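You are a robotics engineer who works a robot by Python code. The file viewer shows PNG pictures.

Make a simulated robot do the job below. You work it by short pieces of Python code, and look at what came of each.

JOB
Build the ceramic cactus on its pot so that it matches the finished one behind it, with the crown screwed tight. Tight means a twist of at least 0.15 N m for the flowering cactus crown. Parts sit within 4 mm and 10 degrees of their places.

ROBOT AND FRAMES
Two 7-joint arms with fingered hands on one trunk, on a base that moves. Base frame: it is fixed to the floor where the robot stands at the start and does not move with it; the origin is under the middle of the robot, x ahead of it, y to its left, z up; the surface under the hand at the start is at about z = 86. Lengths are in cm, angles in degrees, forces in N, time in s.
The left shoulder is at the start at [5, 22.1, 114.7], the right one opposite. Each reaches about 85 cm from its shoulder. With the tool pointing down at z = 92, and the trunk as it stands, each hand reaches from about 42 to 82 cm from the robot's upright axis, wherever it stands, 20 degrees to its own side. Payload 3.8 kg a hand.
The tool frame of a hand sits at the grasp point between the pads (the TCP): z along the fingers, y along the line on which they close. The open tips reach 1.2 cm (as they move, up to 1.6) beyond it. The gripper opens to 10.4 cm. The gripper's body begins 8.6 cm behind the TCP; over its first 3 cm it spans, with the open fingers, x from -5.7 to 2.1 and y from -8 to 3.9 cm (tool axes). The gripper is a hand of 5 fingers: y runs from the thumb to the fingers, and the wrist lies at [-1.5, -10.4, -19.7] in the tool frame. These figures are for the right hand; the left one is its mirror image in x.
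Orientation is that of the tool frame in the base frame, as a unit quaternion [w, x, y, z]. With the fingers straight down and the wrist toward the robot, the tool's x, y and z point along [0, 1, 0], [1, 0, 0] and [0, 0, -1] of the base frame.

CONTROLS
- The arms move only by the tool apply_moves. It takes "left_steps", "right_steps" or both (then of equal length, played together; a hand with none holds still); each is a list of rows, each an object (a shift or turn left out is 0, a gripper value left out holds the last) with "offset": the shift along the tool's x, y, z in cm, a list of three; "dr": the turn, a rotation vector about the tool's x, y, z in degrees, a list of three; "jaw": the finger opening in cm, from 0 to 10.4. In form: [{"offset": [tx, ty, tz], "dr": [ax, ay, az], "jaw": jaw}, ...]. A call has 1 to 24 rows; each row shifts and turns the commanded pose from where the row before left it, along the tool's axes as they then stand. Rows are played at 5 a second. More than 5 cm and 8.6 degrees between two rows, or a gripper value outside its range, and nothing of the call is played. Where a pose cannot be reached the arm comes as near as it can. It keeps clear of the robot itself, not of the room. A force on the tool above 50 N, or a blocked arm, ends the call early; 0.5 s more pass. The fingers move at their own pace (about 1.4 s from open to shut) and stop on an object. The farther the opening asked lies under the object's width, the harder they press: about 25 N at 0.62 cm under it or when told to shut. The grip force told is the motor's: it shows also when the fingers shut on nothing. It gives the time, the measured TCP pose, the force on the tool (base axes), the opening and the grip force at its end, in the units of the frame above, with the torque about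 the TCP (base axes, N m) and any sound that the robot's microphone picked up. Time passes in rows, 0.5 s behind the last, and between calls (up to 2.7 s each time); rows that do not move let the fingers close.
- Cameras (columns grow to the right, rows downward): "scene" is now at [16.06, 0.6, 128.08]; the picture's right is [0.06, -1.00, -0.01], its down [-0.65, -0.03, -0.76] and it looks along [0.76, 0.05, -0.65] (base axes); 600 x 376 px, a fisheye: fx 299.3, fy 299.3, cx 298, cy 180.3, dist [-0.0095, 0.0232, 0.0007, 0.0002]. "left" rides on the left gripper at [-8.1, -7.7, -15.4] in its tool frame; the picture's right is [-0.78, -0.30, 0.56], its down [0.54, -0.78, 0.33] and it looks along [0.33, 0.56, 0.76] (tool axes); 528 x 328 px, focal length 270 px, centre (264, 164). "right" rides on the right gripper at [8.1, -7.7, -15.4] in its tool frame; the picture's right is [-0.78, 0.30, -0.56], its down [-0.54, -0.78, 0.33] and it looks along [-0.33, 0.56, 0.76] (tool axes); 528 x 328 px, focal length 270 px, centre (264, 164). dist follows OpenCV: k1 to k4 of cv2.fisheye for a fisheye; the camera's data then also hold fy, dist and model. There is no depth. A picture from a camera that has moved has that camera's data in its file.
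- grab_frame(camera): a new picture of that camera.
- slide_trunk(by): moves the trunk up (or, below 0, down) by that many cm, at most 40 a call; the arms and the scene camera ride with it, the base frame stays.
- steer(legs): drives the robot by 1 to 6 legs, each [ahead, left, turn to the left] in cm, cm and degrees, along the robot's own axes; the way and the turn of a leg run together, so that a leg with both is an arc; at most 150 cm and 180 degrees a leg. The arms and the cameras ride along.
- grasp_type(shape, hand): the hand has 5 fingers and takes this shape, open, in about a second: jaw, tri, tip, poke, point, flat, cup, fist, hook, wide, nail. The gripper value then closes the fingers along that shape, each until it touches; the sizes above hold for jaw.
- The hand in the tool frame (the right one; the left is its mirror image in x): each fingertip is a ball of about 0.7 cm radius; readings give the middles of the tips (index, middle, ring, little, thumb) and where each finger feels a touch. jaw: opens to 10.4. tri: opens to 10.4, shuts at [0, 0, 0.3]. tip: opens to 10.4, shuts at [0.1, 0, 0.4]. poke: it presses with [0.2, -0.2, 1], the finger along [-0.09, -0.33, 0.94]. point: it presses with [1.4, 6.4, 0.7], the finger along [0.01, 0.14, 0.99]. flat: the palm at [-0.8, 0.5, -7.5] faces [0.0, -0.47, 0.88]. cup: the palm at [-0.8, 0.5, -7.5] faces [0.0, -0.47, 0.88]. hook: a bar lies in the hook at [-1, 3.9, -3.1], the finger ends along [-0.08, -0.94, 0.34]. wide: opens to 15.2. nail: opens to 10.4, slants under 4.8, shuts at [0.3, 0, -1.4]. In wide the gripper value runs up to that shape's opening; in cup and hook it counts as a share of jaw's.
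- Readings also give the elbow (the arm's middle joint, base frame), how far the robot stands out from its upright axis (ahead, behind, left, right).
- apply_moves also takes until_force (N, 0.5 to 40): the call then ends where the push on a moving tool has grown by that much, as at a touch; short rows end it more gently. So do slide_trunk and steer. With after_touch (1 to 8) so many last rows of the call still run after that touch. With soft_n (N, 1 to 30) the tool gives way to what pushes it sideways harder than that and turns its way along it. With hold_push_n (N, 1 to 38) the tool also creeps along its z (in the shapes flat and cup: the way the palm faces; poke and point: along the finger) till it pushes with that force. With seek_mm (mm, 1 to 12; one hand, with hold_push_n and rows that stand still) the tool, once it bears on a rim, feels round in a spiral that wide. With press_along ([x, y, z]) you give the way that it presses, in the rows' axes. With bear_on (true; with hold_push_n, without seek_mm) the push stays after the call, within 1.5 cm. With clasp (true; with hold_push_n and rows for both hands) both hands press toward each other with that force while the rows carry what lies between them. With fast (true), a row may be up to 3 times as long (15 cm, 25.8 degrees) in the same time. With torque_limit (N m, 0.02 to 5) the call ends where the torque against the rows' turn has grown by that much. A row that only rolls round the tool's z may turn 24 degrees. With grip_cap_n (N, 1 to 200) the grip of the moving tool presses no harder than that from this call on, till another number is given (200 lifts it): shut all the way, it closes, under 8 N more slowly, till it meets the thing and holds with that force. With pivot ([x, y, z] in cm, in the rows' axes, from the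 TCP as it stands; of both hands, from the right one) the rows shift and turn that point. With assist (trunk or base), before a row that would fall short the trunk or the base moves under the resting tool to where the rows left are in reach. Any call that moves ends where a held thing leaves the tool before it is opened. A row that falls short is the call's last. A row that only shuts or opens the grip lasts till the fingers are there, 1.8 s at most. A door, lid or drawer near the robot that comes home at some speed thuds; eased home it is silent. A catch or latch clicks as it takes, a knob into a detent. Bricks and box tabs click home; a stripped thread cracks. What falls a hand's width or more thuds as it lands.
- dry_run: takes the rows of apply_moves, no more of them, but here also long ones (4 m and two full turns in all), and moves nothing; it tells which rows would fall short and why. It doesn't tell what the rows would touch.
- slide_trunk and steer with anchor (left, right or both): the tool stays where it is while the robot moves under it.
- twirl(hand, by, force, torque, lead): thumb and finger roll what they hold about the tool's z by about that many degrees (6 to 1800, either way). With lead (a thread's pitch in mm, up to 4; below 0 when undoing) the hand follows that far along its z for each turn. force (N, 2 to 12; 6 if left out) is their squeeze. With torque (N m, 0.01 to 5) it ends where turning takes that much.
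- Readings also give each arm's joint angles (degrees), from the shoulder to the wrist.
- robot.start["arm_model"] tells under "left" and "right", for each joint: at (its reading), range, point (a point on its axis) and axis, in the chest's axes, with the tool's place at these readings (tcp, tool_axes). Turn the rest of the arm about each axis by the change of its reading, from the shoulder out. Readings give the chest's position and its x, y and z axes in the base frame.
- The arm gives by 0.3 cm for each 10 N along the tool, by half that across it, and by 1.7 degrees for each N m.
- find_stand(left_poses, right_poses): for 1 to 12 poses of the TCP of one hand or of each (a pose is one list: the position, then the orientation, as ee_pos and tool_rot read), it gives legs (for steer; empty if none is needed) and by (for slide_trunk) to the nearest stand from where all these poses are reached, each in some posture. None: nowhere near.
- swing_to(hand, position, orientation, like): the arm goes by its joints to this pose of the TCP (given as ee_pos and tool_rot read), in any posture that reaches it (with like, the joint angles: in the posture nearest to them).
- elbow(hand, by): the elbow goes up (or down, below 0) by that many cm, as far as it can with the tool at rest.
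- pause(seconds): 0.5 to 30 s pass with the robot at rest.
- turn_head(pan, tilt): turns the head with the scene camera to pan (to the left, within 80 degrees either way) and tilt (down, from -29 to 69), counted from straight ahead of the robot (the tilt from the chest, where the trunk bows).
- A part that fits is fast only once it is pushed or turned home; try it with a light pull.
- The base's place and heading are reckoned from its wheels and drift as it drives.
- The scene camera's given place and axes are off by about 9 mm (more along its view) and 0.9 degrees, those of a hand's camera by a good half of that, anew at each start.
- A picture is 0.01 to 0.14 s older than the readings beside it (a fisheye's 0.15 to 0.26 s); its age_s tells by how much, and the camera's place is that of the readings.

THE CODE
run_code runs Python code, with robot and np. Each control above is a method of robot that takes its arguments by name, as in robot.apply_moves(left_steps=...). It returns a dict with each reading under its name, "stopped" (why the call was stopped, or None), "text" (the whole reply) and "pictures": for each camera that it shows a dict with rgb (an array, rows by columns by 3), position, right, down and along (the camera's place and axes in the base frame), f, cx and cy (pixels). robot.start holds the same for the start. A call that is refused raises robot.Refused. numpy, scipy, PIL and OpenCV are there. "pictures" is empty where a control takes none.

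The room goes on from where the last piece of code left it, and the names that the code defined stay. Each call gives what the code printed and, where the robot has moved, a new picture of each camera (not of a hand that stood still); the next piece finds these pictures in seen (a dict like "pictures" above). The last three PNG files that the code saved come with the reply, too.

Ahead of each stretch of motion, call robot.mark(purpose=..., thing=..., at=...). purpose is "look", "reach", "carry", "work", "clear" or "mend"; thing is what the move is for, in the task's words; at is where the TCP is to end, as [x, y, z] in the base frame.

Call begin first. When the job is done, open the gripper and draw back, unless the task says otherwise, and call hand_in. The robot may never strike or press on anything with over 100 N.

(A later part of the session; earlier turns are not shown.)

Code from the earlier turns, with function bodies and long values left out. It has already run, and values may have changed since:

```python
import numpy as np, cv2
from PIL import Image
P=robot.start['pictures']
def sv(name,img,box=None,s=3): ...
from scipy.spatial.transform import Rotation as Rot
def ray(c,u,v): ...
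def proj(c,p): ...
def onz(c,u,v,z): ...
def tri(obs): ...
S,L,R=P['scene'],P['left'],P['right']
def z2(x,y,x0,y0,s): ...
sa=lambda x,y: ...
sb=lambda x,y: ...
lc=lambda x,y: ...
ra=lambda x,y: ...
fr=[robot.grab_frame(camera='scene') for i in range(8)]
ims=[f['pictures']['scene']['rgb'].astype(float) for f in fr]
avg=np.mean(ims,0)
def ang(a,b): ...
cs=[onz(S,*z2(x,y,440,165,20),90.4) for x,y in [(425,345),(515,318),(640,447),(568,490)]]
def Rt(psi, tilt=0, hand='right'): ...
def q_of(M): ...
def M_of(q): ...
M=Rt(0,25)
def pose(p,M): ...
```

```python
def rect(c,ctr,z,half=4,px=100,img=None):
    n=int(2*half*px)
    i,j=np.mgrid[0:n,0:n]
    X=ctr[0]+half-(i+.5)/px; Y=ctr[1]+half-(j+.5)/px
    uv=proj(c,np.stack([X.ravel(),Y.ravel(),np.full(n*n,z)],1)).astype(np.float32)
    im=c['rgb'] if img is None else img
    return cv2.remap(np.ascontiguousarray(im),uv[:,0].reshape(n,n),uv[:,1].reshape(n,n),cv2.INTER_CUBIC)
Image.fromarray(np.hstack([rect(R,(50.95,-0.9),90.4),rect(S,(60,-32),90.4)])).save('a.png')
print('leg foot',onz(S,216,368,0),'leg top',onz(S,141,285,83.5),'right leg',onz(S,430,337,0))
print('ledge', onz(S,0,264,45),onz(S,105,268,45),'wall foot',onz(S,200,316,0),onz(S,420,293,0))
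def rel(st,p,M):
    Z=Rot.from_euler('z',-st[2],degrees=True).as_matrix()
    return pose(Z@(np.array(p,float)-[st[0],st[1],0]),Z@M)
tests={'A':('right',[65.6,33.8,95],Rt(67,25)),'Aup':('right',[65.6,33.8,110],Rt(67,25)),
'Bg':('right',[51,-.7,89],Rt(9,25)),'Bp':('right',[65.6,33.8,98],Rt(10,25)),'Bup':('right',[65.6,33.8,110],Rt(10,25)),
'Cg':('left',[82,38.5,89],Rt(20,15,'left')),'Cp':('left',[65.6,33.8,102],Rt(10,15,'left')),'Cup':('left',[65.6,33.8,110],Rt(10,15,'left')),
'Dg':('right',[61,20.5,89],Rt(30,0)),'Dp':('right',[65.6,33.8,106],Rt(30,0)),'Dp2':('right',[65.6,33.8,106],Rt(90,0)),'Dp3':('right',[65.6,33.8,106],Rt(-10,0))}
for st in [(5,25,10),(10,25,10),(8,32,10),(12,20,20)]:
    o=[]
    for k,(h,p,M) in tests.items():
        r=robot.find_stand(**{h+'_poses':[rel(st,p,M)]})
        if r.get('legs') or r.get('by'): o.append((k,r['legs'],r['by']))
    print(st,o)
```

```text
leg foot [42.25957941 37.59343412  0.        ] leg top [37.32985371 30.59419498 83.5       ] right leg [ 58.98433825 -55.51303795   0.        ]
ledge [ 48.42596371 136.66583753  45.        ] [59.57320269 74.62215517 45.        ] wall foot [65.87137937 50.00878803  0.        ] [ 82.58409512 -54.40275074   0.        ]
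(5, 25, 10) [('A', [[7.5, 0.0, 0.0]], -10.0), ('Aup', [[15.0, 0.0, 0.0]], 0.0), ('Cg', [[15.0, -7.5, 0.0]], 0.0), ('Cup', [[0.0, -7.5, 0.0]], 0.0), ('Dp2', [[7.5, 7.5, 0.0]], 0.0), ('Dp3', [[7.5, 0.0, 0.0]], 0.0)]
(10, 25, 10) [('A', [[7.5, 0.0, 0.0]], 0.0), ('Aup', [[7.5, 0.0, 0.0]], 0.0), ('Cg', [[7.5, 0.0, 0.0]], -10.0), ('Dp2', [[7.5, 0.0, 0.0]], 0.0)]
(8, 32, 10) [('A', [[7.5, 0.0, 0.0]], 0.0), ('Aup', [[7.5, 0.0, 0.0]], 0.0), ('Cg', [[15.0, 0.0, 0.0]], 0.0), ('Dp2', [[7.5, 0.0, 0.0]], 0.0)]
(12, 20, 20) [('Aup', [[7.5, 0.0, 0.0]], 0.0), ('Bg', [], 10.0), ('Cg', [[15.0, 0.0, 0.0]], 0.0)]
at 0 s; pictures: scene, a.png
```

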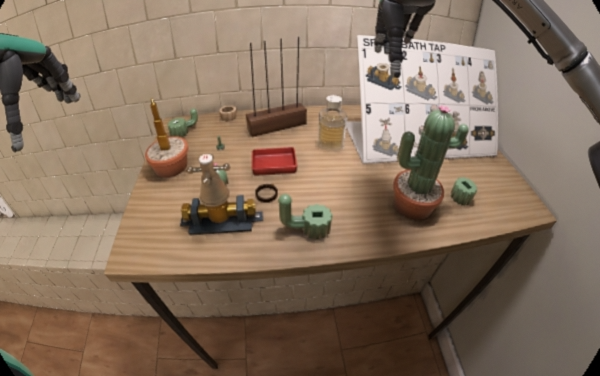

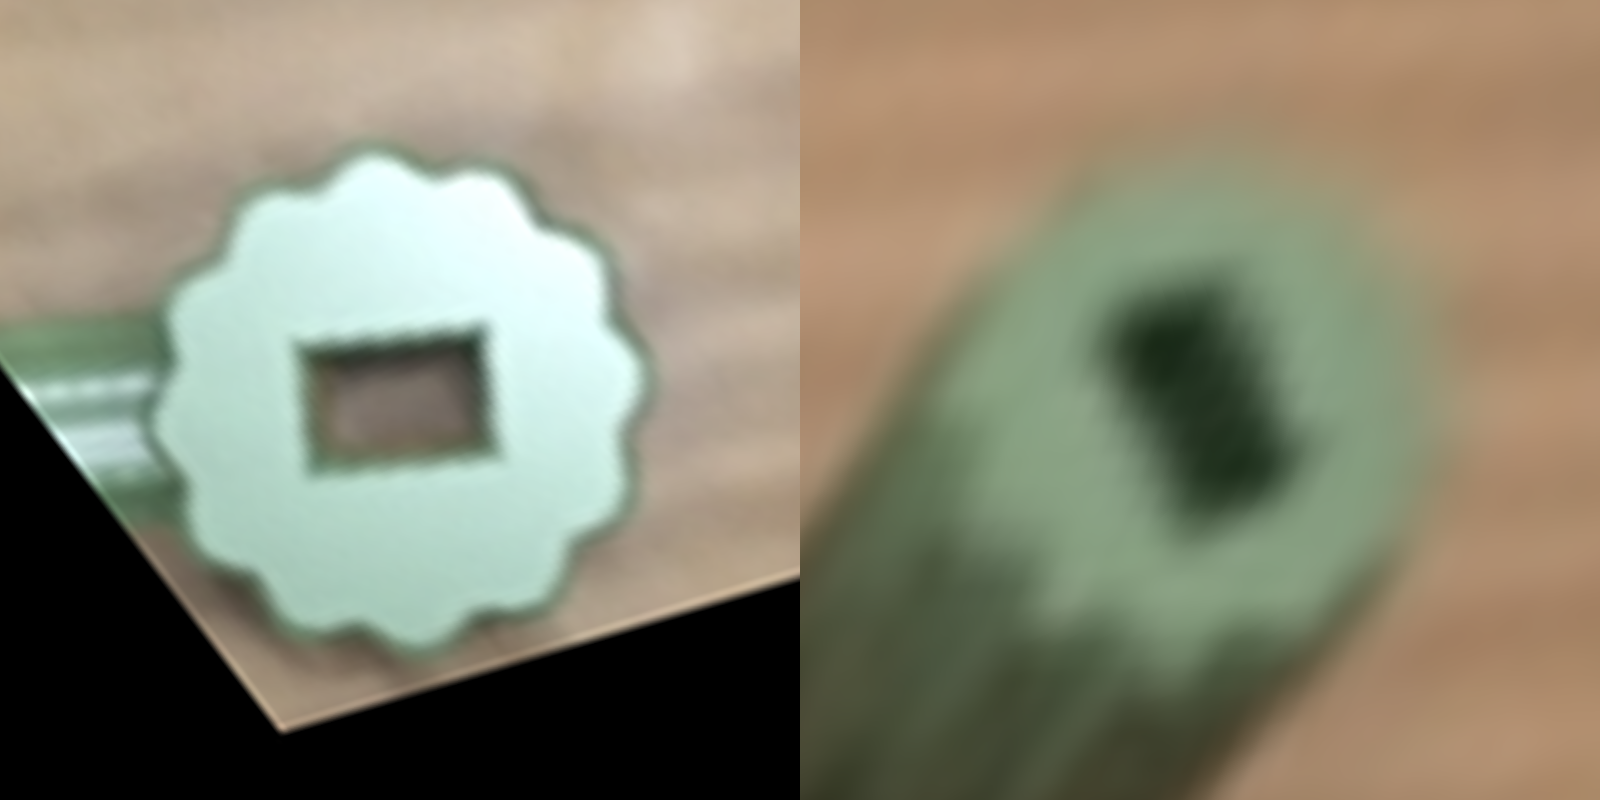

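```python
from scipy.optimize import least_squares
AM=robot.start['arm_model']
CH0=np.array(robot.start['chest position']); CA0=np.array(robot.start['chest axes']).T
def rv(a,t):
    a=np.asarray(a,float);K=np.array([[0,-a[2],a[1]],[a[2],0,-a[0]],[-a[1],a[0],0]])
    return np.eye(3)+np.sin(t)*K+(1-np.cos(t))*K@K
def fk(h,q):
    m=AM[h];Rr=np.eye(3);t=np.zeros(3);pts=[]
    for i in range(7):
        a=np.array(m['axis'][i]);a/=np.linalg.norm(a);p=np.array(m['point'][i])
        pts.append(Rr@p+t)
        Q=rv(a,np.radians(q[i]-m['at'][i]));t=Rr@(p-Q@p)+t;Rr=Rr@Q
    return Rr@np.array(m['tcp'])+t,Rr@np.array(m['tool_axes']).T,np.array(pts)
def chest(st,dz=0):
    Z=Rot.from_euler('z',st[2],degrees=True).as_matrix()
    return Z@CH0+[st[0],st[1],dz],Z@CA0
def ik(h,p,M,q0,st=(0,0,0),dz=0):
    cp,ca=chest(st,dz);pl=ca.T@(np.array(p,float)-cp);Ml=ca.T@M
    lo,hi=np.array(AM[h]['range']).T
    def f(q):
        a,b,_=fk(h,q)
        return np.r_[a-pl,30*Rot.from_matrix(b@Ml.T).as_rotvec(),0.002*(q-q0),0.03*np.maximum(0,np.abs(q-(lo+hi)/2)-((hi-lo)/2-12))]
    r=least_squares(f,np.clip(q0,lo+1,hi-1),bounds=(lo,hi),max_nfev=60)
    return r.x,np.linalg.norm(r.fun[:6]),np.min(np.minimum(r.x-lo,hi-r.x)),(fk(h,r.x)[2]@ca.T+cp)
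c10,s10=np.cos(np.radians(9.6)),np.sin(np.radians(9.6))
def uv(u,v): return (u*c10-v*s10,u*s10+v*c10)
q0={h:np.array(AM[h]['at']) for h in AM}
tests={'Ag':('right',[60,-32,89],Rt(-8,25)),'A':('right',[65.6,33.8,95],Rt(69,25)),'Aup':('right',[65.6,33.8,110],Rt(69,25)),
'Bg':('right',[51,-.7,89],Rt(6,25)),'Bp':('right',[65.6,33.8,98],Rt(10,25)),'Bup':('right',[65.6,33.8,110],Rt(10,25)),
'Cg':('left',[82,38.5,89],Rt(20,0,'left')),'Cp':('left',[65.6,33.8,102],Rt(10,0,'left')),'Cup':('left',[65.6,33.8,110],Rt(10,0,'left')),
'Dg':('right',[61,20.5,89],Rt(30,0)),'Dp':('right',[65.6,33.8,106],Rt(30,0))}
for st in [(0,0,0),(*uv(9,20),10),(*uv(9,30),10),(*uv(9,10),10),(*uv(18,-8),10)]:
  for dz in (0,):
    print(np.round(st,1),dz)
    for k,(h,p,M) in tests.items():
        q,e,mg,pts=ik(h,p,M,q0[h],st,dz)
        print('   ',k,q.round(),round(e,2),round(mg),'elbow',pts[3].round())
```

```text
[0 0 0] 0
    Ag [  69.   70.  -67.   91.  -99.   42. -144.] 0.0 28 elbow [ 17. -49. 109.]
    A [  92.  -17.  -81.   40.  -90.   47. -172.] 16.52 0 elbow [ 32. -11. 112.]
    Aup [ 101.  -18.  -67.   37.  -90.   58. -172.] 16.53 0 elbow [ 32. -10. 117.]
    Bg [  65.   42.  -68.  113. -135.   60. -108.] 0.0 29 elbow [ 25. -40. 103.]
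    Bp [  97.  -23.  -90.   31. -107.   42. -119.] 6.35 0 elbow [ 31.  -8. 114.]
    Bup [ 110.  -23.  -90.   30.  -95.   49. -122.] 7.02 0 elbow [ 30.  -8. 120.]
    Cg [ 87.  16. -40.  11.  32. -47.  16.] 5.27 9 elbow [ 34.  28. 112.]
    Cp [-43. 135.  41.  79.  97. -48.  40.] 0.0 12 elbow [ 24.  41. 127.]
    Cup [-41. 135.  50.  73. 100. -59.  33.] 0.0 12 elbow [ 23.  41. 128.]
    Dg [  89.  -15.  -86.   42. -119.   55. -147.] 0.02 8 elbow [ 32. -12. 111.]
    Dp [ 108.  -23.  -90.   34. -102.   53. -147.] 9.89 0 elbow [ 30.  -8. 119.]
[ 5.5 21.2 10. ] 0
    Ag [ -27.   69.   43.   85.  -90.   56. -172.] 4.39 0 elbow [ 16. -28. 106.]
    A [  83.   25.  -69.   77.  -90.   64. -172.] 9.0 0 elbow [ 43.  -4. 109.]
    Aup [  90.   17.  -52.   69.  -90.   83. -172.] 7.65 0 elbow [ 44.  -1. 113.]
    Bg [  86.  104.  -96.  132. -105.   31. -136.] 0.0 12 elbow [ 15. -29. 115.]
    Bp [  79.   27.  -64.   90. -128.   68. -114.] 0.0 36 elbow [ 42.  -6. 107.]
    Bup [  91.   23.  -59.   85. -120.   78. -116.] 0.0 37 elbow [ 43.  -4. 113.]
    Cg [ 89. -11. -65.  11.  39. -53.  39.] 2.96 9 elbow [ 36.  41. 112.]
    Cp [-66. 147.  81.  96.  69. -68.  69.] 4.33 0 elbow [ 29.  62. 121.]
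    Cup [-64. 147.  90.  93.  73. -75.  63.] 4.93 0 elbow [ 29.  61. 123.]
    Dg [  76.   48.  -74.  108. -128.   65. -137.] 0.0 35 elbow [ 38. -15. 107.]
    Dp [  95.   17.  -67.   78. -120.   81. -143.] 0.0 29 elbow [ 44.  -0. 115.]
[ 3.9 31.1 10. ] 0
    Ag [ -24.   74.   39.   73.  -90.   54. -172.] 9.73 0 elbow [ 16. -18. 108.]
    A [  80.   36.  -64.   85.  -90.   69. -172.] 11.4 0 elbow [ 39.  -0. 108.]
    Aup [  85.   27.  -43.   76.  -90.   90. -172.] 9.61 0 elbow [ 41.   4. 111.]
    Bg [ 126.  115. -125.  118.  -87.   47. -168.] 0.03 4 elbow [ 10. -18. 108.]
    Bp [  76.   41.  -60.   96. -120.   64. -122.] 0.0 44 elbow [ 38.  -3. 107.]
    Bup [  88.   37.  -55.   91. -113.   77. -124.] 0.0 38 elbow [ 40.  -1. 112.]
    Cg [-66. 147.  64.  90.  60. -43.  85.] 21.59 0 elbow [ 27.  72. 120.]
    Cp [-66. 147.  81. 102.  66. -63.  77.] 11.51 0 elbow [ 27.  71. 121.]
    Cup [-65. 147.  90. 100.  69. -70.  71.] 11.88 0 elbow [ 27.  71. 122.]
    Dg [  76.   63.  -73.  110. -119.   57. -149.] 0.0 23 elbow [ 32. -11. 109.]
    Dp [  92.   32.  -64.   87. -116.   81. -150.] 0.0 22 elbow [ 41.   2. 113.]
[ 7.2 11.4 10. ] 0
    Ag [ 141.  113. -132.   98.  -87.   50. -169.] 0.04 3 elbow [ 15. -38. 107.]
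    A [  86.   11.  -73.   66.  -90.   60. -172.] 7.79 0 elbow [ 45.  -7. 110.]
    Aup [  95.    6.  -58.   58.  -90.   76. -172.] 6.92 0 elbow [ 45.  -5. 115.]
    Bg [  78.   91.  -89.  140. -131.   40. -102.] 0.02 4 elbow [ 24. -38. 114.]
    Bp [  82.   10.  -68.   78. -134.   68. -108.] 0.0 30 elbow [ 44.  -7. 108.]
    Bup [  95.    7.  -63.   73. -125.   77. -112.] 0.0 30 elbow [ 45.  -5. 114.]
    Cg [ 88.  -4. -39.  12.  22. -53.  27.] 1.21 10 elbow [ 37.  35. 112.]
    Cp [-56. 144.  68.  92.  78. -62.  61.] 0.02 3 elbow [ 29.  53. 124.]
    Cup [-55. 145.  78.  87.  82. -72.  54.] 0.02 2 elbow [ 28.  52. 126.]
    Dg [  78.   31.  -77.  101. -134.   71. -129.] 0.0 30 elbow [ 43. -17. 106.]
    Dp [  99.   -1.  -70.   61. -123.   79. -141.] 0.0 22 elbow [ 44.  -1. 116.]
[19.1 -4.9 10. ] 0
    Ag [  92.  121. -105.  141. -116.   33. -124.] 0.02 3 elbow [ 20. -54. 115.]
    A [  88.  -15.  -76.   46.  -90.   55. -172.] 3.81 0 elbow [ 53. -11. 111.]
    Aup [ 101.  -20.  -62.   38.  -90.   68. -172.] 3.54 0 elbow [ 52.  -9. 117.]
    Bg [  89.   45. -103.  144. -152.   76.  -60.] 3.22 0 elbow [ 53. -40. 110.]
    Bp [  97.  -16.  -87.   62. -128.   65.  -86.] 0.01 7 elbow [ 53. -10. 114.]
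    Bup [ 114.  -18.  -86.   55. -109.   67.  -92.] 0.02 5 elbow [ 51. -10. 122.]
    Cg [ 61.  31. -30.  67.  31. -72.  22.] 0.0 43 elbow [ 40.  35. 101.]
    Cp [-21. 115.  32. 114.  84. -53.  45.] 0.0 30 elbow [ 24.  45. 125.]
    Cup [-15. 118.  36. 109.  95. -61.  39.] 0.0 29 elbow [ 24.  44. 128.]
    Dg [  81.    2.  -85.   92. -141.   82. -110.] 0.0 23 elbow [ 55. -19. 106.]
    Dp [ 114.  -23.  -90.   49. -106.   70. -123.] 2.39 0 elbow [ 50.  -8. 122.]
at 0 s; pictures: none, as the robot has not moved
```

```python
import itertools,time
t0=time.time()
def legrel(st):
    Z=Rot.from_euler('z',-st[2],degrees=True).as_matrix()[:2,:2]
    return Z@(np.array([41,35])-st[:2])
for psi,tl in [(-8,25),(-23,25),(-38,25),(-38,30)]:
    q,e,mg,pts=ik('right',[60,-32,89.3],Rt(psi,tl),q0['right']);print('Ag',psi,tl,q.round(),round(e,2),round(mg),pts[3].round())
q,e,mg,pts=ik('left',[51,-.7,89.3],Rt(6,0,'left'),q0['left']);print('Bg',q.round(),round(e,2),round(mg),pts[3].round())
qL=np.array([60,30,-30,70,31,-72,22.])
for (u,v,hd) in [(9,12,10),(9,12,20),(10,8,25),(12,5,25),(14,2,30),(16,-2,30),(12,8,35),(14,4,40)]:
    st=(*uv(u,v),hd)
    for dz in (0,-8):
        o=[]
        for k,h,p,M in [('A69','right',[65.6,33.8,95],Rt(69,23)),('A69u','right',[65.6,33.8,108],Rt(69,23)),('A54','right',[65.6,33.8,95],Rt(54,23)),('A54u','right',[65.6,33.8,108],Rt(54,23)),('A39u','right',[65.6,33.8,108],Rt(39,23)),
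            ('Bu','left',[65.6,33.8,108],Rt(10,0,'left')),('Cg','left',[82,38.5,89.3],Rt(20,0,'left')),('Cu','left',[82,38.5,102],Rt(20,0,'left'))]:
            q,e,mg,pts=ik(h,p,M,q0[h] if h=='right' else qL,st,dz)
            o.append(f"{k}:{e:.1f}/{mg:.0f}")
        print((u,v,hd),dz,legrel(st).round(),' '.join(o))
print(time.time()-t0)
```

```text
Ag -8 25 [  69.   70.  -67.   91.  -98.   42. -144.] 0.0 28 [ 17. -49. 110.]
Ag -23 25 [  71.   71.  -71.   99. -119.   45. -113.] 0.0 45 [ 16. -49. 110.]
Ag -38 25 [  70.   70.  -70.  104. -135.   55.  -89.] 0.0 29 [ 17. -48. 109.]
Ag -38 30 [  68.   72.  -70.  105. -135.   49.  -85.] 0.0 29 [ 16. -49. 110.]
Bg [-66. 147.  66. 116.  56. -67.  99.] 5.25 0 [ 30.  36. 121.]
(9, 12, 10) 0 [37. 15.] A69:7.7/0 A69u:6.9/0 A54:1.7/0 A54u:1.0/0 A39u:0.0/19 Bu:0.0/12 Cg:1.4/9 Cu:1.5/9
(9, 12, 10) -8 [37. 15.] A69:7.1/0 A69u:7.0/0 A54:1.1/0 A54u:1.4/0 A39u:0.0/17 Bu:0.0/12 Cg:1.2/9 Cu:2.6/9
(9, 12, 20) 0 [39.  9.] A69:5.7/0 A69u:4.6/0 A54:0.0/2 A54u:0.0/5 A39u:0.0/26 Bu:0.0/16 Cg:4.8/9 Cu:4.8/9
(9, 12, 20) -8 [39.  9.] A69:4.9/0 A69u:4.6/0 A54:0.0/5 A54u:0.0/5 A39u:0.0/25 Bu:0.0/13 Cg:4.5/9 Cu:5.8/9
(10, 8, 25) 0 [40.  9.] A69:3.8/0 A69u:2.7/0 A54:0.0/9 A54u:0.0/12 A39u:0.0/33 Bu:0.0/18 Cg:5.2/7 Cu:5.1/7
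(10, 8, 25) -8 [40.  9.] A69:3.0/0 A69u:2.7/0 A54:0.0/11 A54u:0.0/11 A39u:0.0/31 Bu:0.0/14 Cg:4.9/7 Cu:6.1/8
(12, 5, 25) 0 [39. 13.] A69:2.5/0 A69u:1.4/0 A54:0.0/13 A54u:0.0/16 A39u:0.0/37 Bu:0.0/16 Cg:3.3/9 Cu:3.3/9
(12, 5, 25) -8 [39. 13.] A69:1.7/0 A69u:1.5/0 A54:0.0/15 A54u:0.0/15 A39u:0.0/33 Bu:0.0/12 Cg:3.1/9 Cu:4.3/9
(14, 2, 30) 0 [39. 13.] A69:0.4/0 A69u:0.0/3 A54:0.0/22 A54u:0.0/23 A39u:0.0/39 Bu:0.0/16 Cg:3.2/8 Cu:3.2/7
(14, 2, 30) -8 [39. 13.] A69:0.0/2 A69u:0.0/3 A54:0.0/23 A54u:0.0/23 A39u:0.0/32 Bu:0.0/12 Cg:2.9/7 Cu:4.2/8
(16, -2, 30) 0 [39. 17.] A69:0.0/3 A69u:0.0/7 A54:0.0/26 A54u:0.0/27 A39u:0.0/39 Bu:0.0/15 Cg:1.5/10 Cu:1.6/9
(16, -2, 30) -8 [39. 17.] A69:0.0/6 A69u:0.0/6 A54:0.0/27 A54u:0.0/26 A39u:0.0/32 Bu:0.0/12 Cg:1.3/9 Cu:2.7/9
(12, 8, 35) 0 [39.  3.] A69:1.2/0 A69u:0.0/1 A54:0.0/18 A54u:0.0/21 A39u:0.0/39 Bu:0.0/14 Cg:6.8/0 Cu:6.7/0
(12, 8, 35) -8 [39.  3.] A69:0.1/0 A69u:0.0/3 A54:0.0/20 A54u:0.0/21 A39u:0.0/30 Bu:0.0/12 Cg:6.5/0 Cu:7.6/0
(14, 4, 40) 0 [40.  4.] A69:0.0/4 A69u:0.0/8 A54:0.0/27 A54u:0.0/28 A39u:0.0/38 Bu:0.0/15 Cg:6.6/0 Cu:6.5/0
(14, 4, 40) -8 [40.  4.] A69:0.0/7 A69u:0.0/10 A54:0.0/28 A54u:0.0/28 A39u:0.0/29 Bu:0.0/12 Cg:6.3/0 Cu:7.4/0
18.46527075767517
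at 0 s; pictures: none, as the robot has not moved
```

```python
ST={'r':robot.start}
LOG=[]
def upd(r,tag=''):
    ST['r']=r
    LOG.append((tag,r)); return r
def cur(h):
    r=ST['r']; return np.array(r[h+'_ee_pos'],float),M_of(r[h+'_tool_rot'])
def show(r,hs=('left','right')):
    print('t',r['t'],'stopped',r['stopped'],'base',r.get('robot x, y, heading'),'chest',r.get('chest position'))
    for h in hs:
        print(' ',h,{k[len(h)+1:]:v for k,v in r.items() if k.startswith(h+'_')})
    ex=[l for l in r['text'].split('\n') if not l.startswith(('left_','right_','t:','trunk travel','robot x','stands','chest','head pan'))]
    print(' ',ex)
from scipy.spatial.transform import Slerp
from scipy.interpolate import CubicSpline,PchipInterpolator
def path(p0,M0,wps,step=3.5,astep=7.0,n=None,ease=True):
    # smooth poses through waypoints [(p,M)], eased at the ends
    Ps=np.array([p0]+[np.array(w[0],float) for w in wps]); Ms=[M0]+[w[1] for w in wps]
    d=[max(np.linalg.norm(Ps[i+1]-Ps[i])/step,np.degrees(Rot.from_matrix(Ms[i].T@Ms[i+1]).magnitude())/astep,1e-3) for i in range(len(wps))]
    s=np.r_[0,np.cumsum(d)]
    if n is None: n=max(1,int(np.ceil(s[-1]*(1.15 if ease else 1))))
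    t=np.arange(1,n+1)/n
    if ease and n>3:
        w=np.ones(n); w[0]=w[-1]=0.5; t=np.cumsum(w)/w.sum()
    t=np.clip(t*s[-1],0,s[-1])
    pp=PchipInterpolator(s,Ps)(t) if len(wps)>1 else Ps[0]+(Ps[1]-Ps[0])*(t/s[-1])[:,None]
    MM=Slerp(s,Rot.from_matrix(Ms))(t).as_matrix()
    return list(zip(pp,MM))
def rows_of(p0,M0,poses,jaw=None):
    rows=[];p,M=p0,M0
    for i,(p1,M1) in enumerate(poses):
        row={'offset':[float(x) for x in M.T@(p1-p)],'dr':[float(x) for x in np.degrees(Rot.from_matrix(M.T@M1).as_rotvec())]}
        if jaw is not None:
            j=jaw[i] if hasattr(jaw,'__len__') else jaw
            if j is not None: row['jaw']=float(j)
        rows.append(row);p,M=p1,M1
    return rows
def plan(h,wps,jaw=None,**k):
    p,M=cur(h); return rows_of(p,M,path(p,M,wps,**k),jaw)
robot.mark(purpose='look',thing='cactus parts and the floor by the table leg')
r=upd(robot.turn_head(pan=3.4,tilt=46),'head'); show(r)
S2=r['pictures']['scene'] if r['pictures'] else robot.grab_frame(camera='scene')['pictures']['scene']
sv('a.png',S2['rgb'],None,2.5)
rows=plan('right',[([60.3,-28,114.5],Rt(-15,15)),([60,-32.2,100],Rt(-23,23))],jaw=8)
print(len(rows),robot.dry_run(right_steps=rows)['text'])
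```

```text
t 1.1 stopped None base [0.08, -0.09, 0.3] chest [1.07, 0.04, 115.21]
  left {'ee_pos': [40.03, 35.1, 115.7], 'tool_rot': [0.0, 0.707, 0.707, 0.0], 'force': [-0.7, -0.9, -0.5], 'torque': [-0.03, -0.01, -0.01], 'width': 10.37, 'grasp_force': 0.1, 'shape': 'jaw', 'fingertips': [[-0.55, 5.76, 0.28], [1.16, 5.9, 0.38], [2.76, 5.99, 0.02], [4.38, 5.68, -1.9], [0.01, -5.86, 0.18]], 'joint angles': [19.9, 88.9, 28.9, 122.4, 91.1, -93.6, 31.9], 'elbow': [7.33, 51.25, 116.16]}
  right {'ee_pos': [60.8, -10.68, 114.96], 'tool_rot': [-0.001, 0.707, 0.707, 0.001], 'force': [-0.6, -0.2, 0.1], 'torque': [0.0, 0.03, 0.0], 'width': 10.36, 'grasp_force': 0.0, 'shape': 'jaw', 'fingertips': [[0.57, 5.84, 0.36], [-1.11, 5.92, 0.34], [-2.7, 5.95, 0.02], [-4.36, 5.76, -1.85], [0.01, -5.89, 0.18]], 'joint angles': [103.3, 28.8, -63.1, 82.7, -118.7, 95.7, -134.2], 'elbow': [31.81, -33.69, 118.24]}
  []
11 every row is in reach
right fingertips at the last pose, as now bent (base frame): [[65.6, -33.9, 100.1], [65.1, -35.3, 99.3], [64.4, -36.9, 99.1], [63.4, -38.8, 100.2], [54.6, -29.9, 100.0]]
at 1 s; pictures: scene, a.png
```

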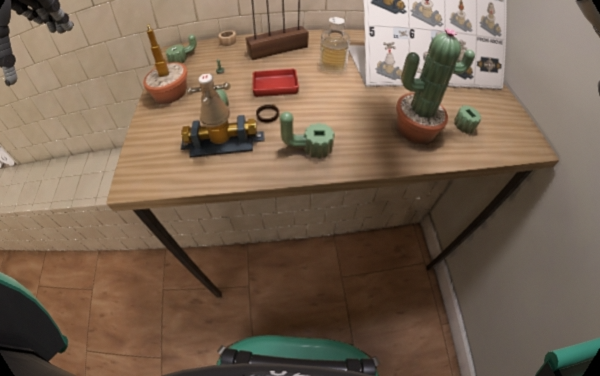

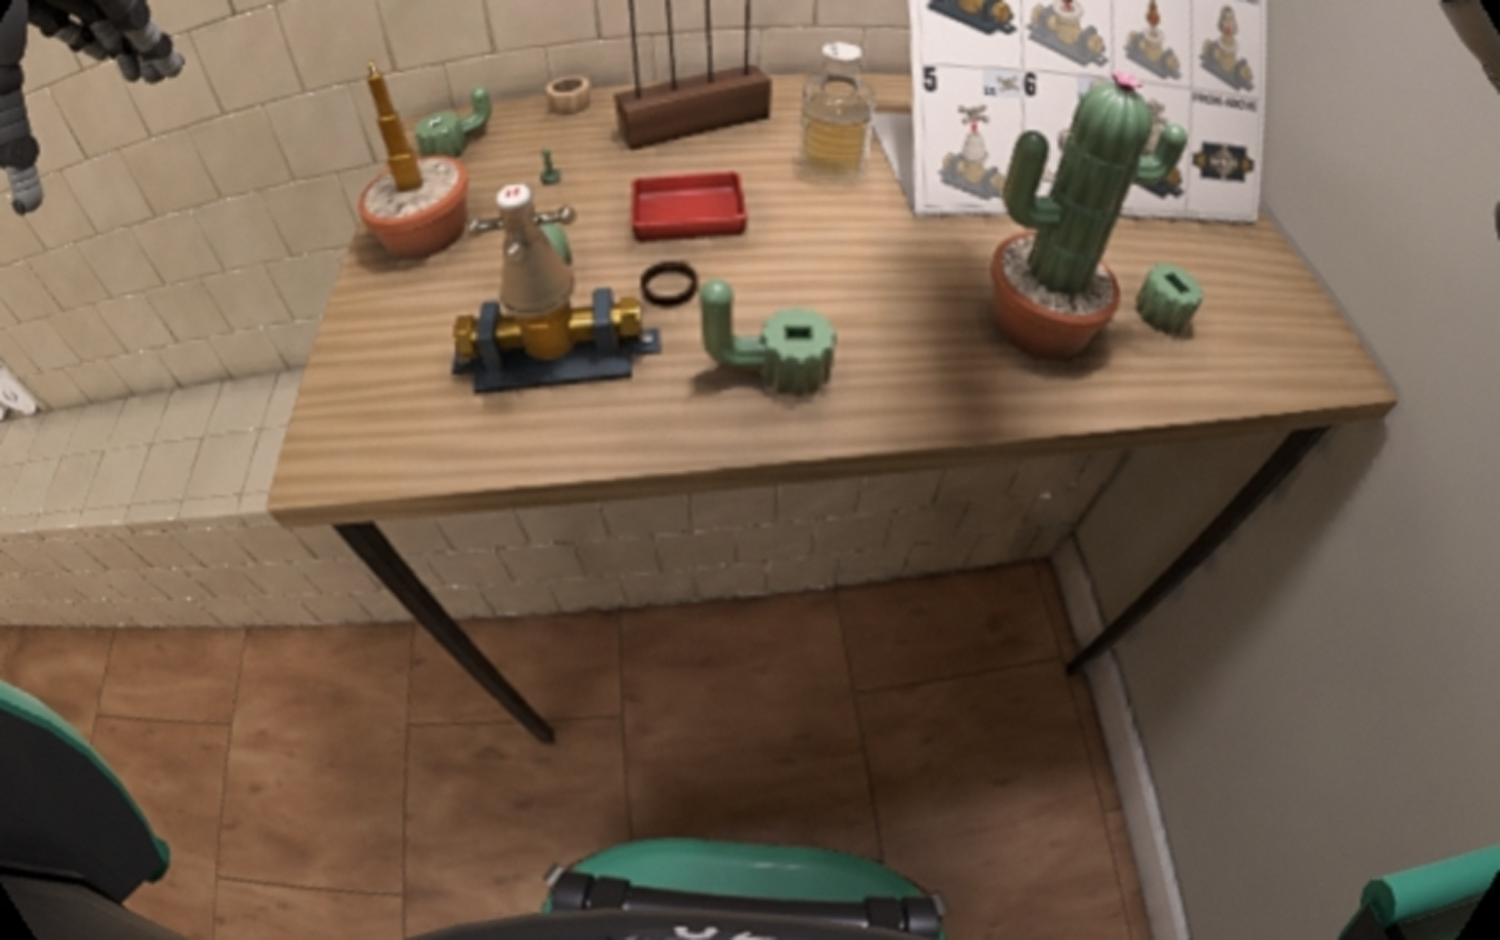

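```python
print(S2['position'])
for z in (10,20,30,40):
    print(z,[onz(S2,u,v,z).round(1)[:2] for u,v in [(290,336),(240,340),(220,351),(350,347),(377,359)]])
print('leg',onz(S2,220,296,0),onz(S2,428,268,0))
print('corner',onz(S2,108.5,204,87),onz(S2,558,161,87))
wl=[([44,17,115],Rt(3,0,'left')),([50.5,0,104],Rt(6,0,'left')),([51,-.7,89.3],Rt(6,0,'left'))]
rl=plan('left',wl,jaw=8);print(len(rl),robot.dry_run(left_steps=rl)['text'])
# arm of B
s2=lambda x,y:(S2,*z2(x,y,0,0,2.5))
for z in (94,95): print('B arm tip',onz(*sa(990,782),z),onz(*s2(716,296),z))
```

```text
[ 14.68   0.53 126.04]
10 [array([26.6,  5.2]), array([23.3, 23.8]), array([17.9, 31. ]), array([ 23. , -17.4]), array([ 18.1, -27.7])]
20 [array([25.6,  4.8]), array([22.5, 21.8]), array([17.6, 28.4]), array([ 22.3, -15.8]), array([ 17.8, -25.3])]
30 [array([24.6,  4.4]), array([21.8, 19.8]), array([17.3, 25.7]), array([ 21.6, -14.3]), array([ 17.5, -22.8])]
40 [array([23.5,  4. ]), array([21. , 17.8]), array([17.1, 23.1]), array([ 20.9, -12.8]), array([ 17.2, -20.4])]
leg [42.16436476 36.93406087  0.        ] [ 58.62505312 -56.18294282   0.        ]
corner [35.91445709 35.60508048 87.        ] [ 51.344629   -56.58506662  87.        ]
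18 every row is in reach
left fingertips at the last pose, as now bent (base frame): [[56.8, -0.8, 89.0], [56.7, 0.9, 88.9], [56.6, 2.6, 89.3], [56.2, 4.1, 91.2], [45.1, -1.4, 89.1]]
B arm tip [50.47330851  5.05866678 94.        ] [49.79650325  4.72072919 94.        ]
B arm tip [49.46352833  4.92783736 95.        ] [48.70048255  4.5899324  95.        ]
at 1 s; pictures: scene
```

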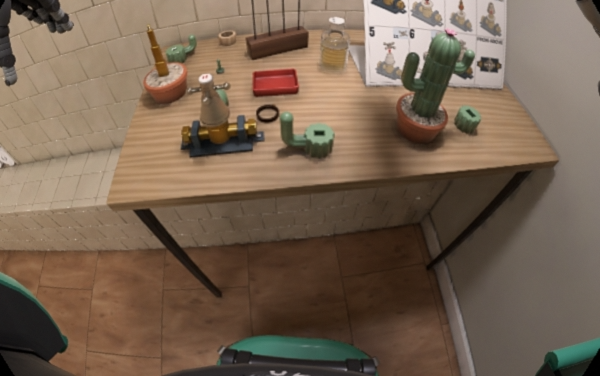

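```python
robot.mark(purpose='reach',thing='plain bottom cactus segment (right hand) and long-arm segment (left hand)',at=[60,-32.2,99])
r=upd(robot.grasp_type(shape='tri',hand='right'))
r=upd(robot.grasp_type(shape='tri',hand='left')); show(r)
n=14
rr=plan('right',[([60.3,-29,114.5],Rt(-15,15)),([60,-32.2,99],Rt(-23,23))],jaw=8,n=n)
rl=plan('left',[([44.5,15,114],Rt(3,0,'left')),([50.7,-0.7,100],Rt(6,0,'left'))],jaw=8,n=n)
print(max(np.linalg.norm(x['offset']) for x in rr+rl),max(np.linalg.norm(x['dr']) for x in rr+rl))
d=robot.dry_run(left_steps=rl,right_steps=rr);print(d['text'])
if 'every row is in reach' in d['text']:
    r=upd(robot.apply_moves(left_steps=rl,right_steps=rr),'preAB');show(r)
    V1=r['pictures']
    sv('a.png',V1['right']['rgb'],None,3);sv('b.png',V1['left']['rgb'],None,3)
```

```text
t 3.0 stopped None base [0.08, -0.09, 0.3] chest [1.07, 0.04, 115.21]
  left {'ee_pos': [40.03, 35.09, 115.71], 'tool_rot': [0.0, 0.707, 0.707, 0.0], 'force': [-0.1, -1.1, -0.1], 'torque': [-0.03, -0.01, 0.01], 'width': 10.23, 'grasp_force': 0.1, 'shape': 'tri', 'fingertips': [[-0.81, 5.78, 0.33], [0.89, 5.96, 0.44], [2.44, -0.73, -5.33], [3.6, -1.01, -5.6], [0.01, -5.86, 0.18]], 'joint angles': [19.9, 88.9, 28.9, 122.4, 91.1, -93.6, 32.0], 'elbow': [7.33, 51.25, 116.16]}
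  right {'ee_pos': [60.8, -10.68, 114.95], 'tool_rot': [-0.001, 0.707, 0.707, 0.001], 'force': [0.7, -0.1, -0.6], 'torque': [0.02, 0.0, 0.01], 'width': 10.18, 'grasp_force': 0.1, 'shape': 'tri', 'fingertips': [[0.88, 5.83, 0.29], [-0.83, 5.93, 0.44], [-2.33, -0.62, -5.52], [-3.63, -0.9, -6.16], [0.0, -5.91, 0.18]], 'joint angles': [103.3, 28.8, -63.1, 82.7, -118.7, 95.7, -134.2], 'elbow': [31.81, -33.69, 118.24]}
  []
3.696913803335343 3.0201395201434407
every row is in reach
left fingertips at the last pose, as now bent (base frame): [[56.5, -0.9, 99.7], [56.4, 0.8, 99.6], [49.7, 1.7, 105.3], [49.3, 2.7, 105.6], [44.8, -1.4, 99.8]]
right fingertips at the last pose, as now bent (base frame): [[65.6, -33.7, 99.2], [65.1, -35.1, 98.4], [57.6, -35.9, 103.3], [56.9, -37.1, 103.4], [54.4, -29.8, 99.0]]
t 7.6 stopped stopped in row 14 (left hand): the arm was blocked; the commanded pose is now the measured one base [0.07, -0.09, 0.3] chest [1.97, 0.07, 112.25]
  left {'ee_pos': [49.49, 1.76, 103.18], 'tool_rot': [0.018, 0.682, 0.731, -0.012], 'force': [0.1, 0.0, 0.9], 'torque': [-0.04, -0.01, 0.02], 'width': 8.03, 'grasp_force': 0.0, 'shape': 'tri', 'fingertips': [[-0.9, 4.74, 0.45], [0.87, 4.79, 0.39], [2.49, -0.7, -5.59], [3.68, -0.91, -6.24], [-0.05, -4.79, 0.26]], 'joint angles': [-66.8, 147.8, 95.5, 112.9, 68.1, -91.4, 84.2], 'elbow': [31.55, 35.41, 118.25]}
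  right {'ee_pos': [59.89, -32.19, 99.06], 'tool_rot': [-0.109, 0.818, 0.541, 0.163], 'force': [-0.9, 0.6, 0.4], 'torque': [0.0, 0.0, -0.05], 'width': 8.04, 'grasp_force': 0.0, 'shape': 'tri', 'fingertips': [[0.92, 4.67, 0.35], [-0.84, 4.72, 0.37], [-2.51, -0.72, -5.43], [-3.63, -0.94, -6.09], [-0.03, -4.82, 0.34]], 'joint angles': [89.7, 73.1, -69.7, 102.3, -109.2, 62.2, -117.7], 'elbow': [17.13, -49.0, 110.55]}
  ["left joints allow a turn about the tool's z of: [110.0, 0.0]", "right joints allow a turn about the tool's z of: [130.0, -30.0]", 'stops so far: 1', 'stopped in row 14 (left hand): the arm was blocked; the commanded pose is now the measured one']
Traceback (most recent call last):
  File "code10", line 13, in <module>
    sv('a.png',V1['right']['rgb'],None,3);sv('b.png',V1['left']['rgb'],None,3)
               ~~^^^^^^^^^
KeyError: 'right'
at 8 s; pictures: scene, right, left
```

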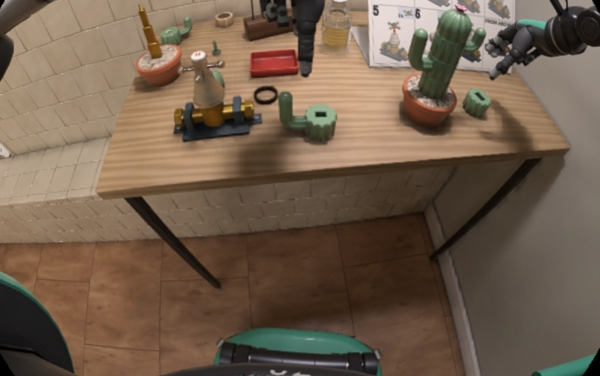

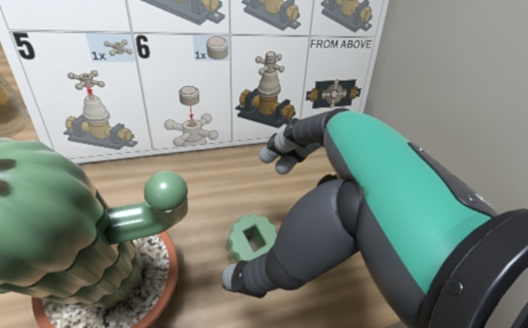

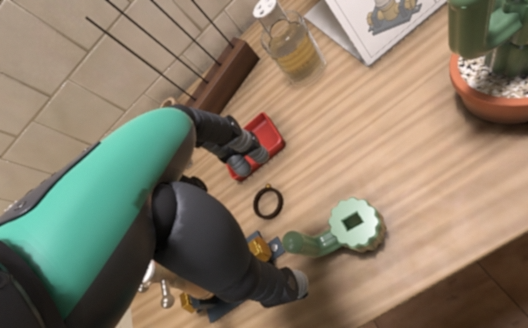

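```python
V1=dict(seen)
r=ST['r']
def chest_now():
    r=ST['r'];return np.array(r['chest position']),np.array(r['chest axes']).T
def fkw(h,q):
    cp,ca=chest_now();a,b,pts=fk(h,q);return cp+ca@a,ca@b,pts@ca.T+cp
def ikn(h,p,M,qi):
    cp,ca=chest_now();pl=ca.T@(np.array(p,float)-cp);Ml=ca.T@M
    lo,hi=np.array(AM[h]['range']).T;qi=np.array(qi,float)
    def f(q):
        a,b,_=fk(h,q)
        return np.r_[a-pl,30*Rot.from_matrix(b@Ml.T).as_rotvec(),0.002*(q-qi),0.03*np.maximum(0,np.abs(q-(lo+hi)/2)-((hi-lo)/2-15))]
    s=least_squares(f,np.clip(qi,lo+1,hi-1),bounds=(lo,hi),max_nfev=80)
    return s.x,np.linalg.norm(s.fun[:6])
print(r['chest axes'])
qa=np.array(r['left_joint angles']);print(fkw('left',qa)[0])
for seed in ([100,35,-80,110,70,-85,80],[80,35,-60,110,50,-85,70]):
    qb,e=ikn('left',[50.7,-0.7,102],Rt(6,-9,'left'),seed);print(qb.round(),e)
    for t in np.linspace(0,1,9):
        a,b,pts=fkw('left',qa+(qb-qa)*t);print('  ',a.round(1),'elbow',pts[3].round(),'wrist',pts[5].round())
print(ikn('left',[51,-.7,89.3],Rt(6,-9,'left'),qb))
sv('a.png',V1['right']['rgb'],(200,190,310,300),9);sv('b.png',V1['left']['rgb'],(270,175,400,275),9)
Image.fromarray(np.hstack([rect(V1['left'],(50.95,-0.9),90.4),rect(V1['right'],(60,-32),90.4)])).save('c.png')
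```

```text
[[0.9846, 0.0, -0.1745], [0.0, 1.0, 0.0001], [0.1745, -0.0002, 0.9846]]
[ 49.34877627   1.90179202 103.031657  ]
[ 114.   19.  -87.  101.   66. -100.   81.] 0.00038577244979384604
   [ 49.3   1.9 103. ] elbow [ 31.  35. 118.] wrist [ 39.   3. 123.]
   [ 54.8  21.7 107.7] elbow [ 24.  42. 123.] wrist [ 43.  15. 125.]
   [ 52.2  39.5 110.4] elbow [ 15.  48. 123.] wrist [ 42.  30. 128.]
   [ 47.4  49.1 106.2] elbow [  9.  51. 117.] wrist [ 40.  41. 126.]
   [47.1 47.5 98.5] elbow [ 10.  51. 109.] wrist [ 40.  45. 120.]
   [51.1 36.3 94.2] elbow [ 15.  49. 103.] wrist [ 45.  39. 115.]
   [54.  20.6 95.8] elbow [ 24.  44. 103.] wrist [ 48.  26. 117.]
   [52.9  6.6 99.5] elbow [ 31.  37. 109.] wrist [ 47.  10. 121.]
   [ 50.7  -0.7 102. ] elbow [ 34.  29. 118.] wrist [ 40.  -3. 122.]
[ 113.   19.  -87.  101.   66. -100.   81.] 0.0010375837752587362
   [ 49.3   1.9 103. ] elbow [ 31.  35. 118.] wrist [ 39.   3. 123.]
   [ 54.8  21.7 107.7] elbow [ 24.  42. 123.] wrist [ 43.  15. 125.]
   [ 52.2  39.5 110.4] elbow [ 15.  48. 123.] wrist [ 42.  30. 128.]
   [ 47.4  49.1 106.2] elbow [  9.  51. 117.] wrist [ 40.  41. 126.]
   [47.  47.6 98.5] elbow [  9.  51. 109.] wrist [ 40.  45. 120.]
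   [51.  36.5 94.2] elbow [ 15.  49. 103.] wrist [ 44.  39. 115.]
   [54.  20.7 95.7] elbow [ 24.  44. 103.] wrist [ 48.  26. 117.]
   [52.9  6.8 99.4] elbow [ 31.  37. 109.] wrist [ 47.  10. 121.]
   [ 50.7  -0.7 102. ] elbow [ 34.  29. 118.] wrist [ 40.  -3. 122.]
(array([102.95524233,  18.62875939, -96.99450562, 102.926075  ,
        54.32356729, -92.00691606,  88.56113096]), np.float64(0.0002362322825161612))
at 8 s; pictures: a.png, b.png, c.png
```

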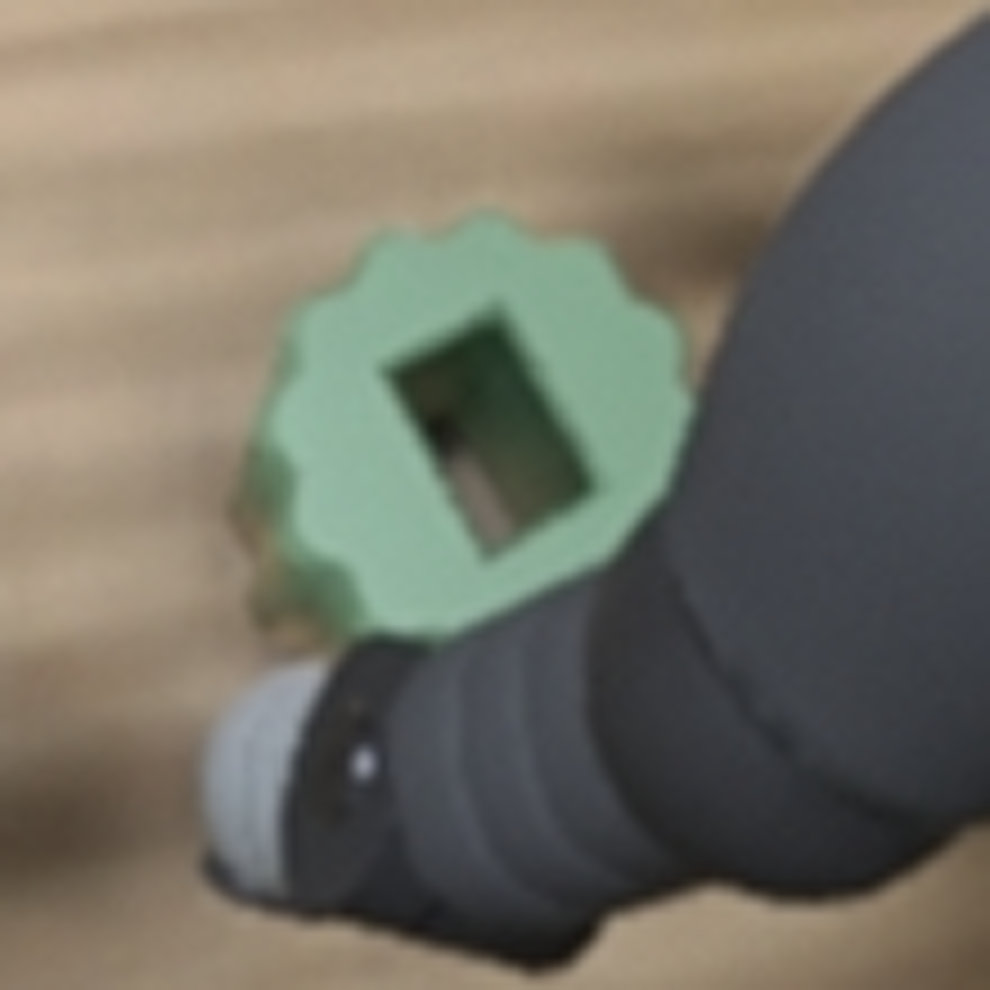

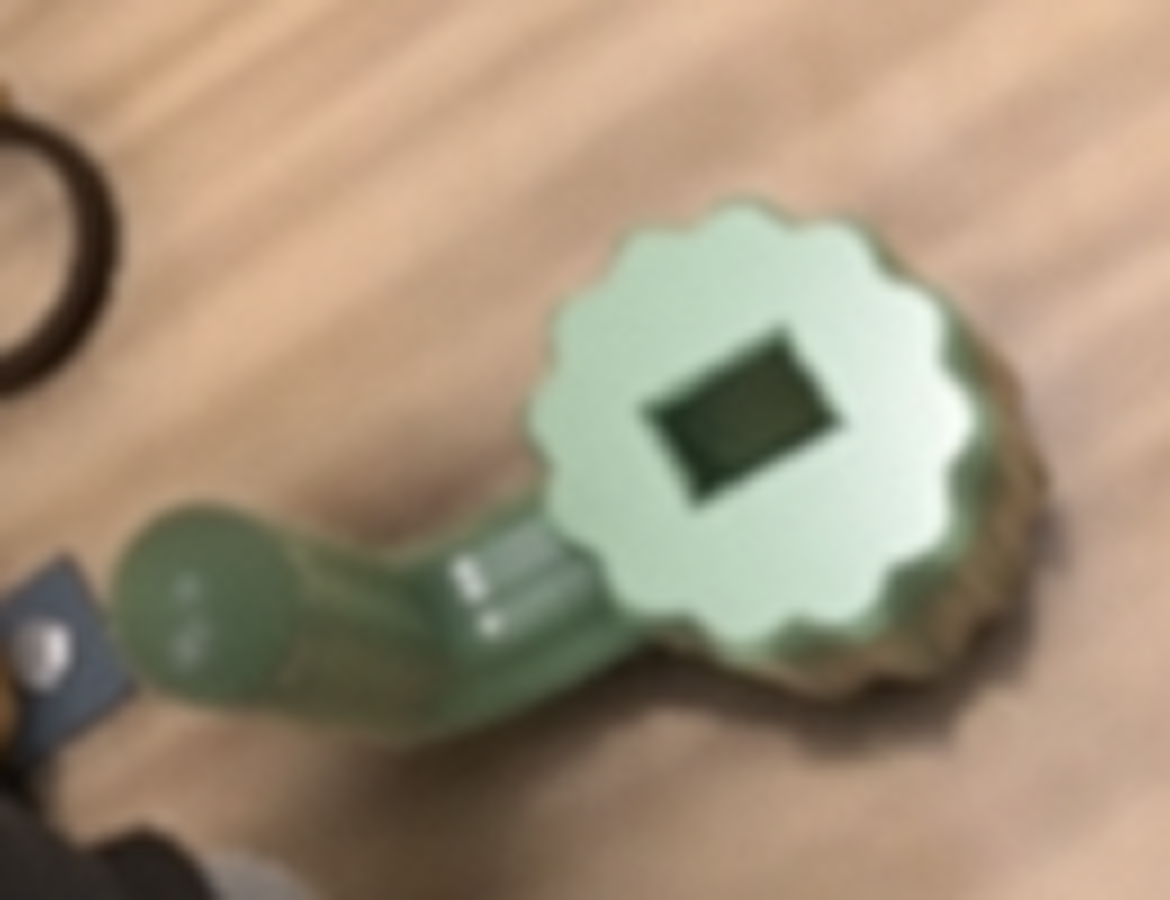

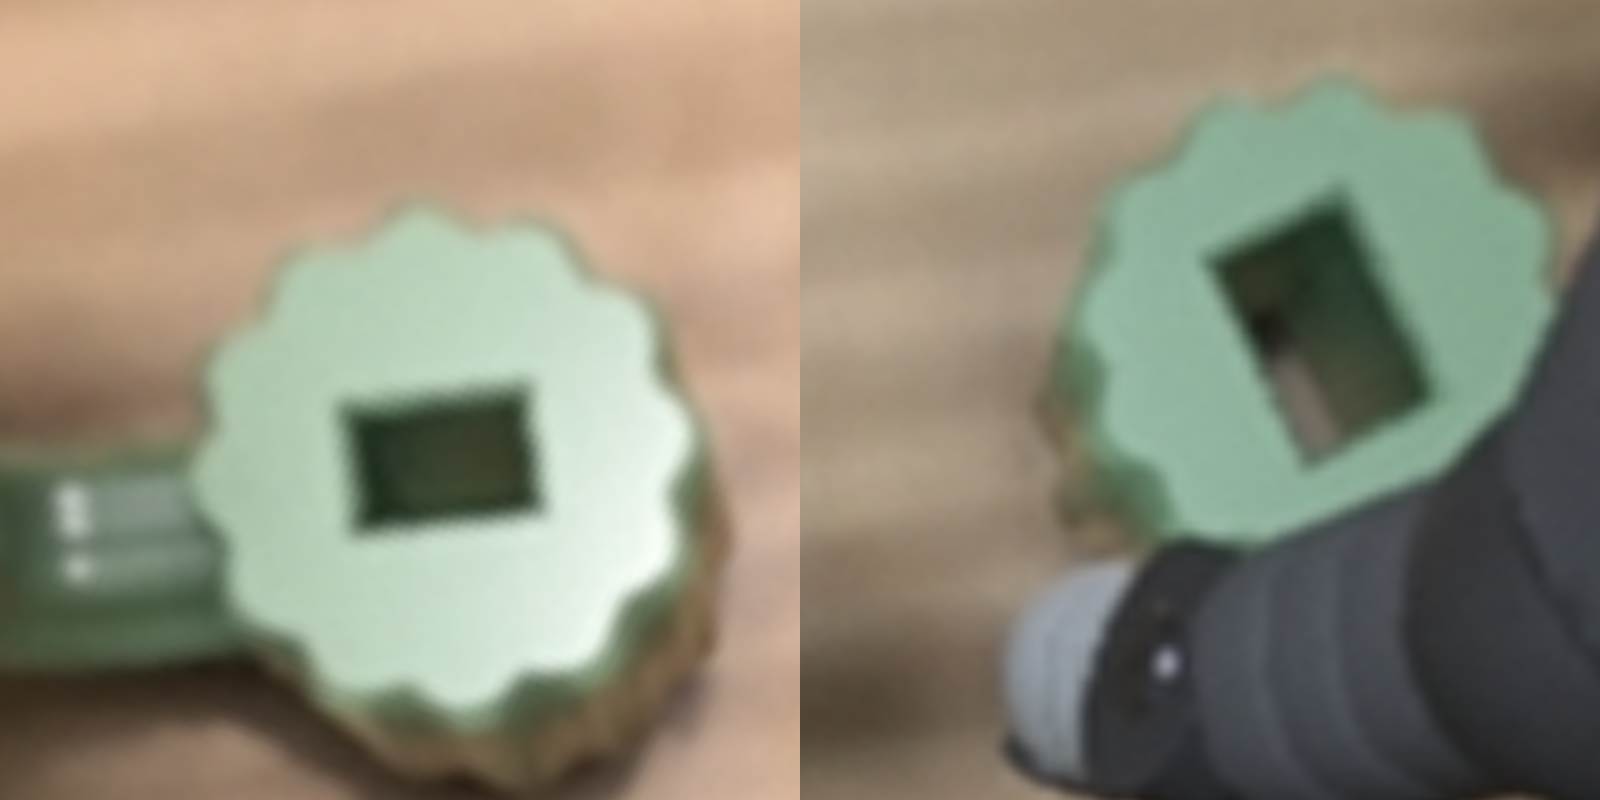

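```python
def ikj(h,p,M,qi,wq):
    cp,ca=chest_now();pl=ca.T@(np.array(p,float)-cp);Ml=ca.T@M
    lo,hi=np.array(AM[h]['range']).T;qi=np.array(qi,float)
    f=lambda q:np.r_[fk(h,q)[0]-pl,30*Rot.from_matrix(fk(h,q)[1]@Ml.T).as_rotvec(),np.array(wq)*(q-qi)]
    s=least_squares(f,np.clip(qi,lo+1,hi-1),bounds=(lo,hi),max_nfev=80)
    return s.x,np.linalg.norm(s.fun[:6])
for p,ps in [([42,27,113],0),([41,24,113],-10),([42,30,115],0)]:
    qm,e=ikj('left',p,Rt(ps,0,'left'),[65,72,-25,125,85,-90,50],[.002,.004,.001,.001,.001,.001,.001]);print(p,qm.round(),round(e,3))
    for t in np.linspace(0,1,9):
        a,b,pts=fkw('left',qa+(qm-qa)*t);print('  ',a.round(1),'z axis',b[:,2].round(2),'elbow',pts[3].round())
```

```text
[42, 27, 113] [  82.   68.  -27.  125.   81. -109.   45.] 0.001
   [ 49.3   1.9 103. ] z axis [ 0.01 -0.04 -1.  ] elbow [ 31.  35. 118.]
   [ 52.2  14.2 107.7] z axis [ 0.11  0.18 -0.98] elbow [ 26.  40. 124.]
   [ 51.3  26.  112.7] z axis [ 0.11  0.3  -0.95] elbow [ 20.  44. 126.]
   [ 47.7  35.5 115.5] z axis [ 0.07  0.31 -0.95] elbow [ 13.  47. 125.]
   [ 43.7  41.1 115.2] z axis [ 0.03  0.21 -0.98] elbow [  9.  49. 122.]
   [ 41.4  42.4 113.2] z axis [ 0.01  0.08 -1.  ] elbow [  7.  51. 117.]
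   [ 41.2  39.7 111.4] z axis [-0.   -0.03 -1.  ] elbow [  9.  51. 112.]
   [ 41.9  34.  111.3] z axis [-0.02 -0.07 -1.  ] elbow [ 13.  51. 110.]
   [ 42.  27. 113.] z axis [ 0.  0. -1.] elbow [ 18.  49. 110.]
[41, 24, 113] [  84.   66.  -28.  127.   85. -105.   41.] 0.001
   [ 49.3   1.9 103. ] z axis [ 0.01 -0.04 -1.  ] elbow [ 31.  35. 118.]
   [ 52.   14.1 107.6] z axis [ 0.1   0.18 -0.98] elbow [ 26.  40. 124.]
   [ 51.   25.8 112.4] z axis [ 0.1   0.29 -0.95] elbow [ 19.  44. 126.]
   [ 47.4  34.9 114.9] z axis [ 0.06  0.29 -0.96] elbow [ 13.  47. 125.]
   [ 43.6  40.1 114.5] z axis [ 0.02  0.19 -0.98] elbow [  9.  50. 122.]
   [ 41.4  40.7 112.6] z axis [ 0.    0.05 -1.  ] elbow [  7.  51. 117.]
   [ 41.2  37.4 111. ] z axis [-0.01 -0.06 -1.  ] elbow [  9.  51. 112.]
   [ 41.5  31.3 111.3] z axis [-0.02 -0.08 -1.  ] elbow [ 14.  50. 110.]
   [ 41.  24. 113.] z axis [ 0.  0. -1.] elbow [ 19.  48. 110.]
[42, 30, 115] [  82.   69.  -23.  121.   82. -110.   40.] 0.0
   [ 49.3   1.9 103. ] z axis [ 0.01 -0.04 -1.  ] elbow [ 31.  35. 118.]
   [ 52.3  14.2 108.1] z axis [ 0.11  0.19 -0.98] elbow [ 26.  40. 124.]
   [ 51.4  26.  113.5] z axis [ 0.11  0.31 -0.95] elbow [ 20.  43. 126.]
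   [ 47.7  35.6 116.7] z axis [ 0.07  0.31 -0.95] elbow [ 13.  47. 126.]
   [ 43.6  41.7 116.9] z axis [ 0.03  0.22 -0.97] elbow [  9.  49. 122.]
   [ 41.1  43.6 115. ] z axis [ 0.01  0.09 -1.  ] elbow [  7.  51. 118.]
   [ 40.7  41.6 113.3] z axis [-0.   -0.02 -1.  ] elbow [  8.  51. 113.]
   [ 41.5  36.6 113.2] z axis [-0.01 -0.06 -1.  ] elbow [ 12.  51. 110.]
   [ 42.  30. 115.] z axis [ 0.  0. -1.] elbow [ 18.  49. 111.]
at 8 s; pictures: none, as the robot has not moved
```

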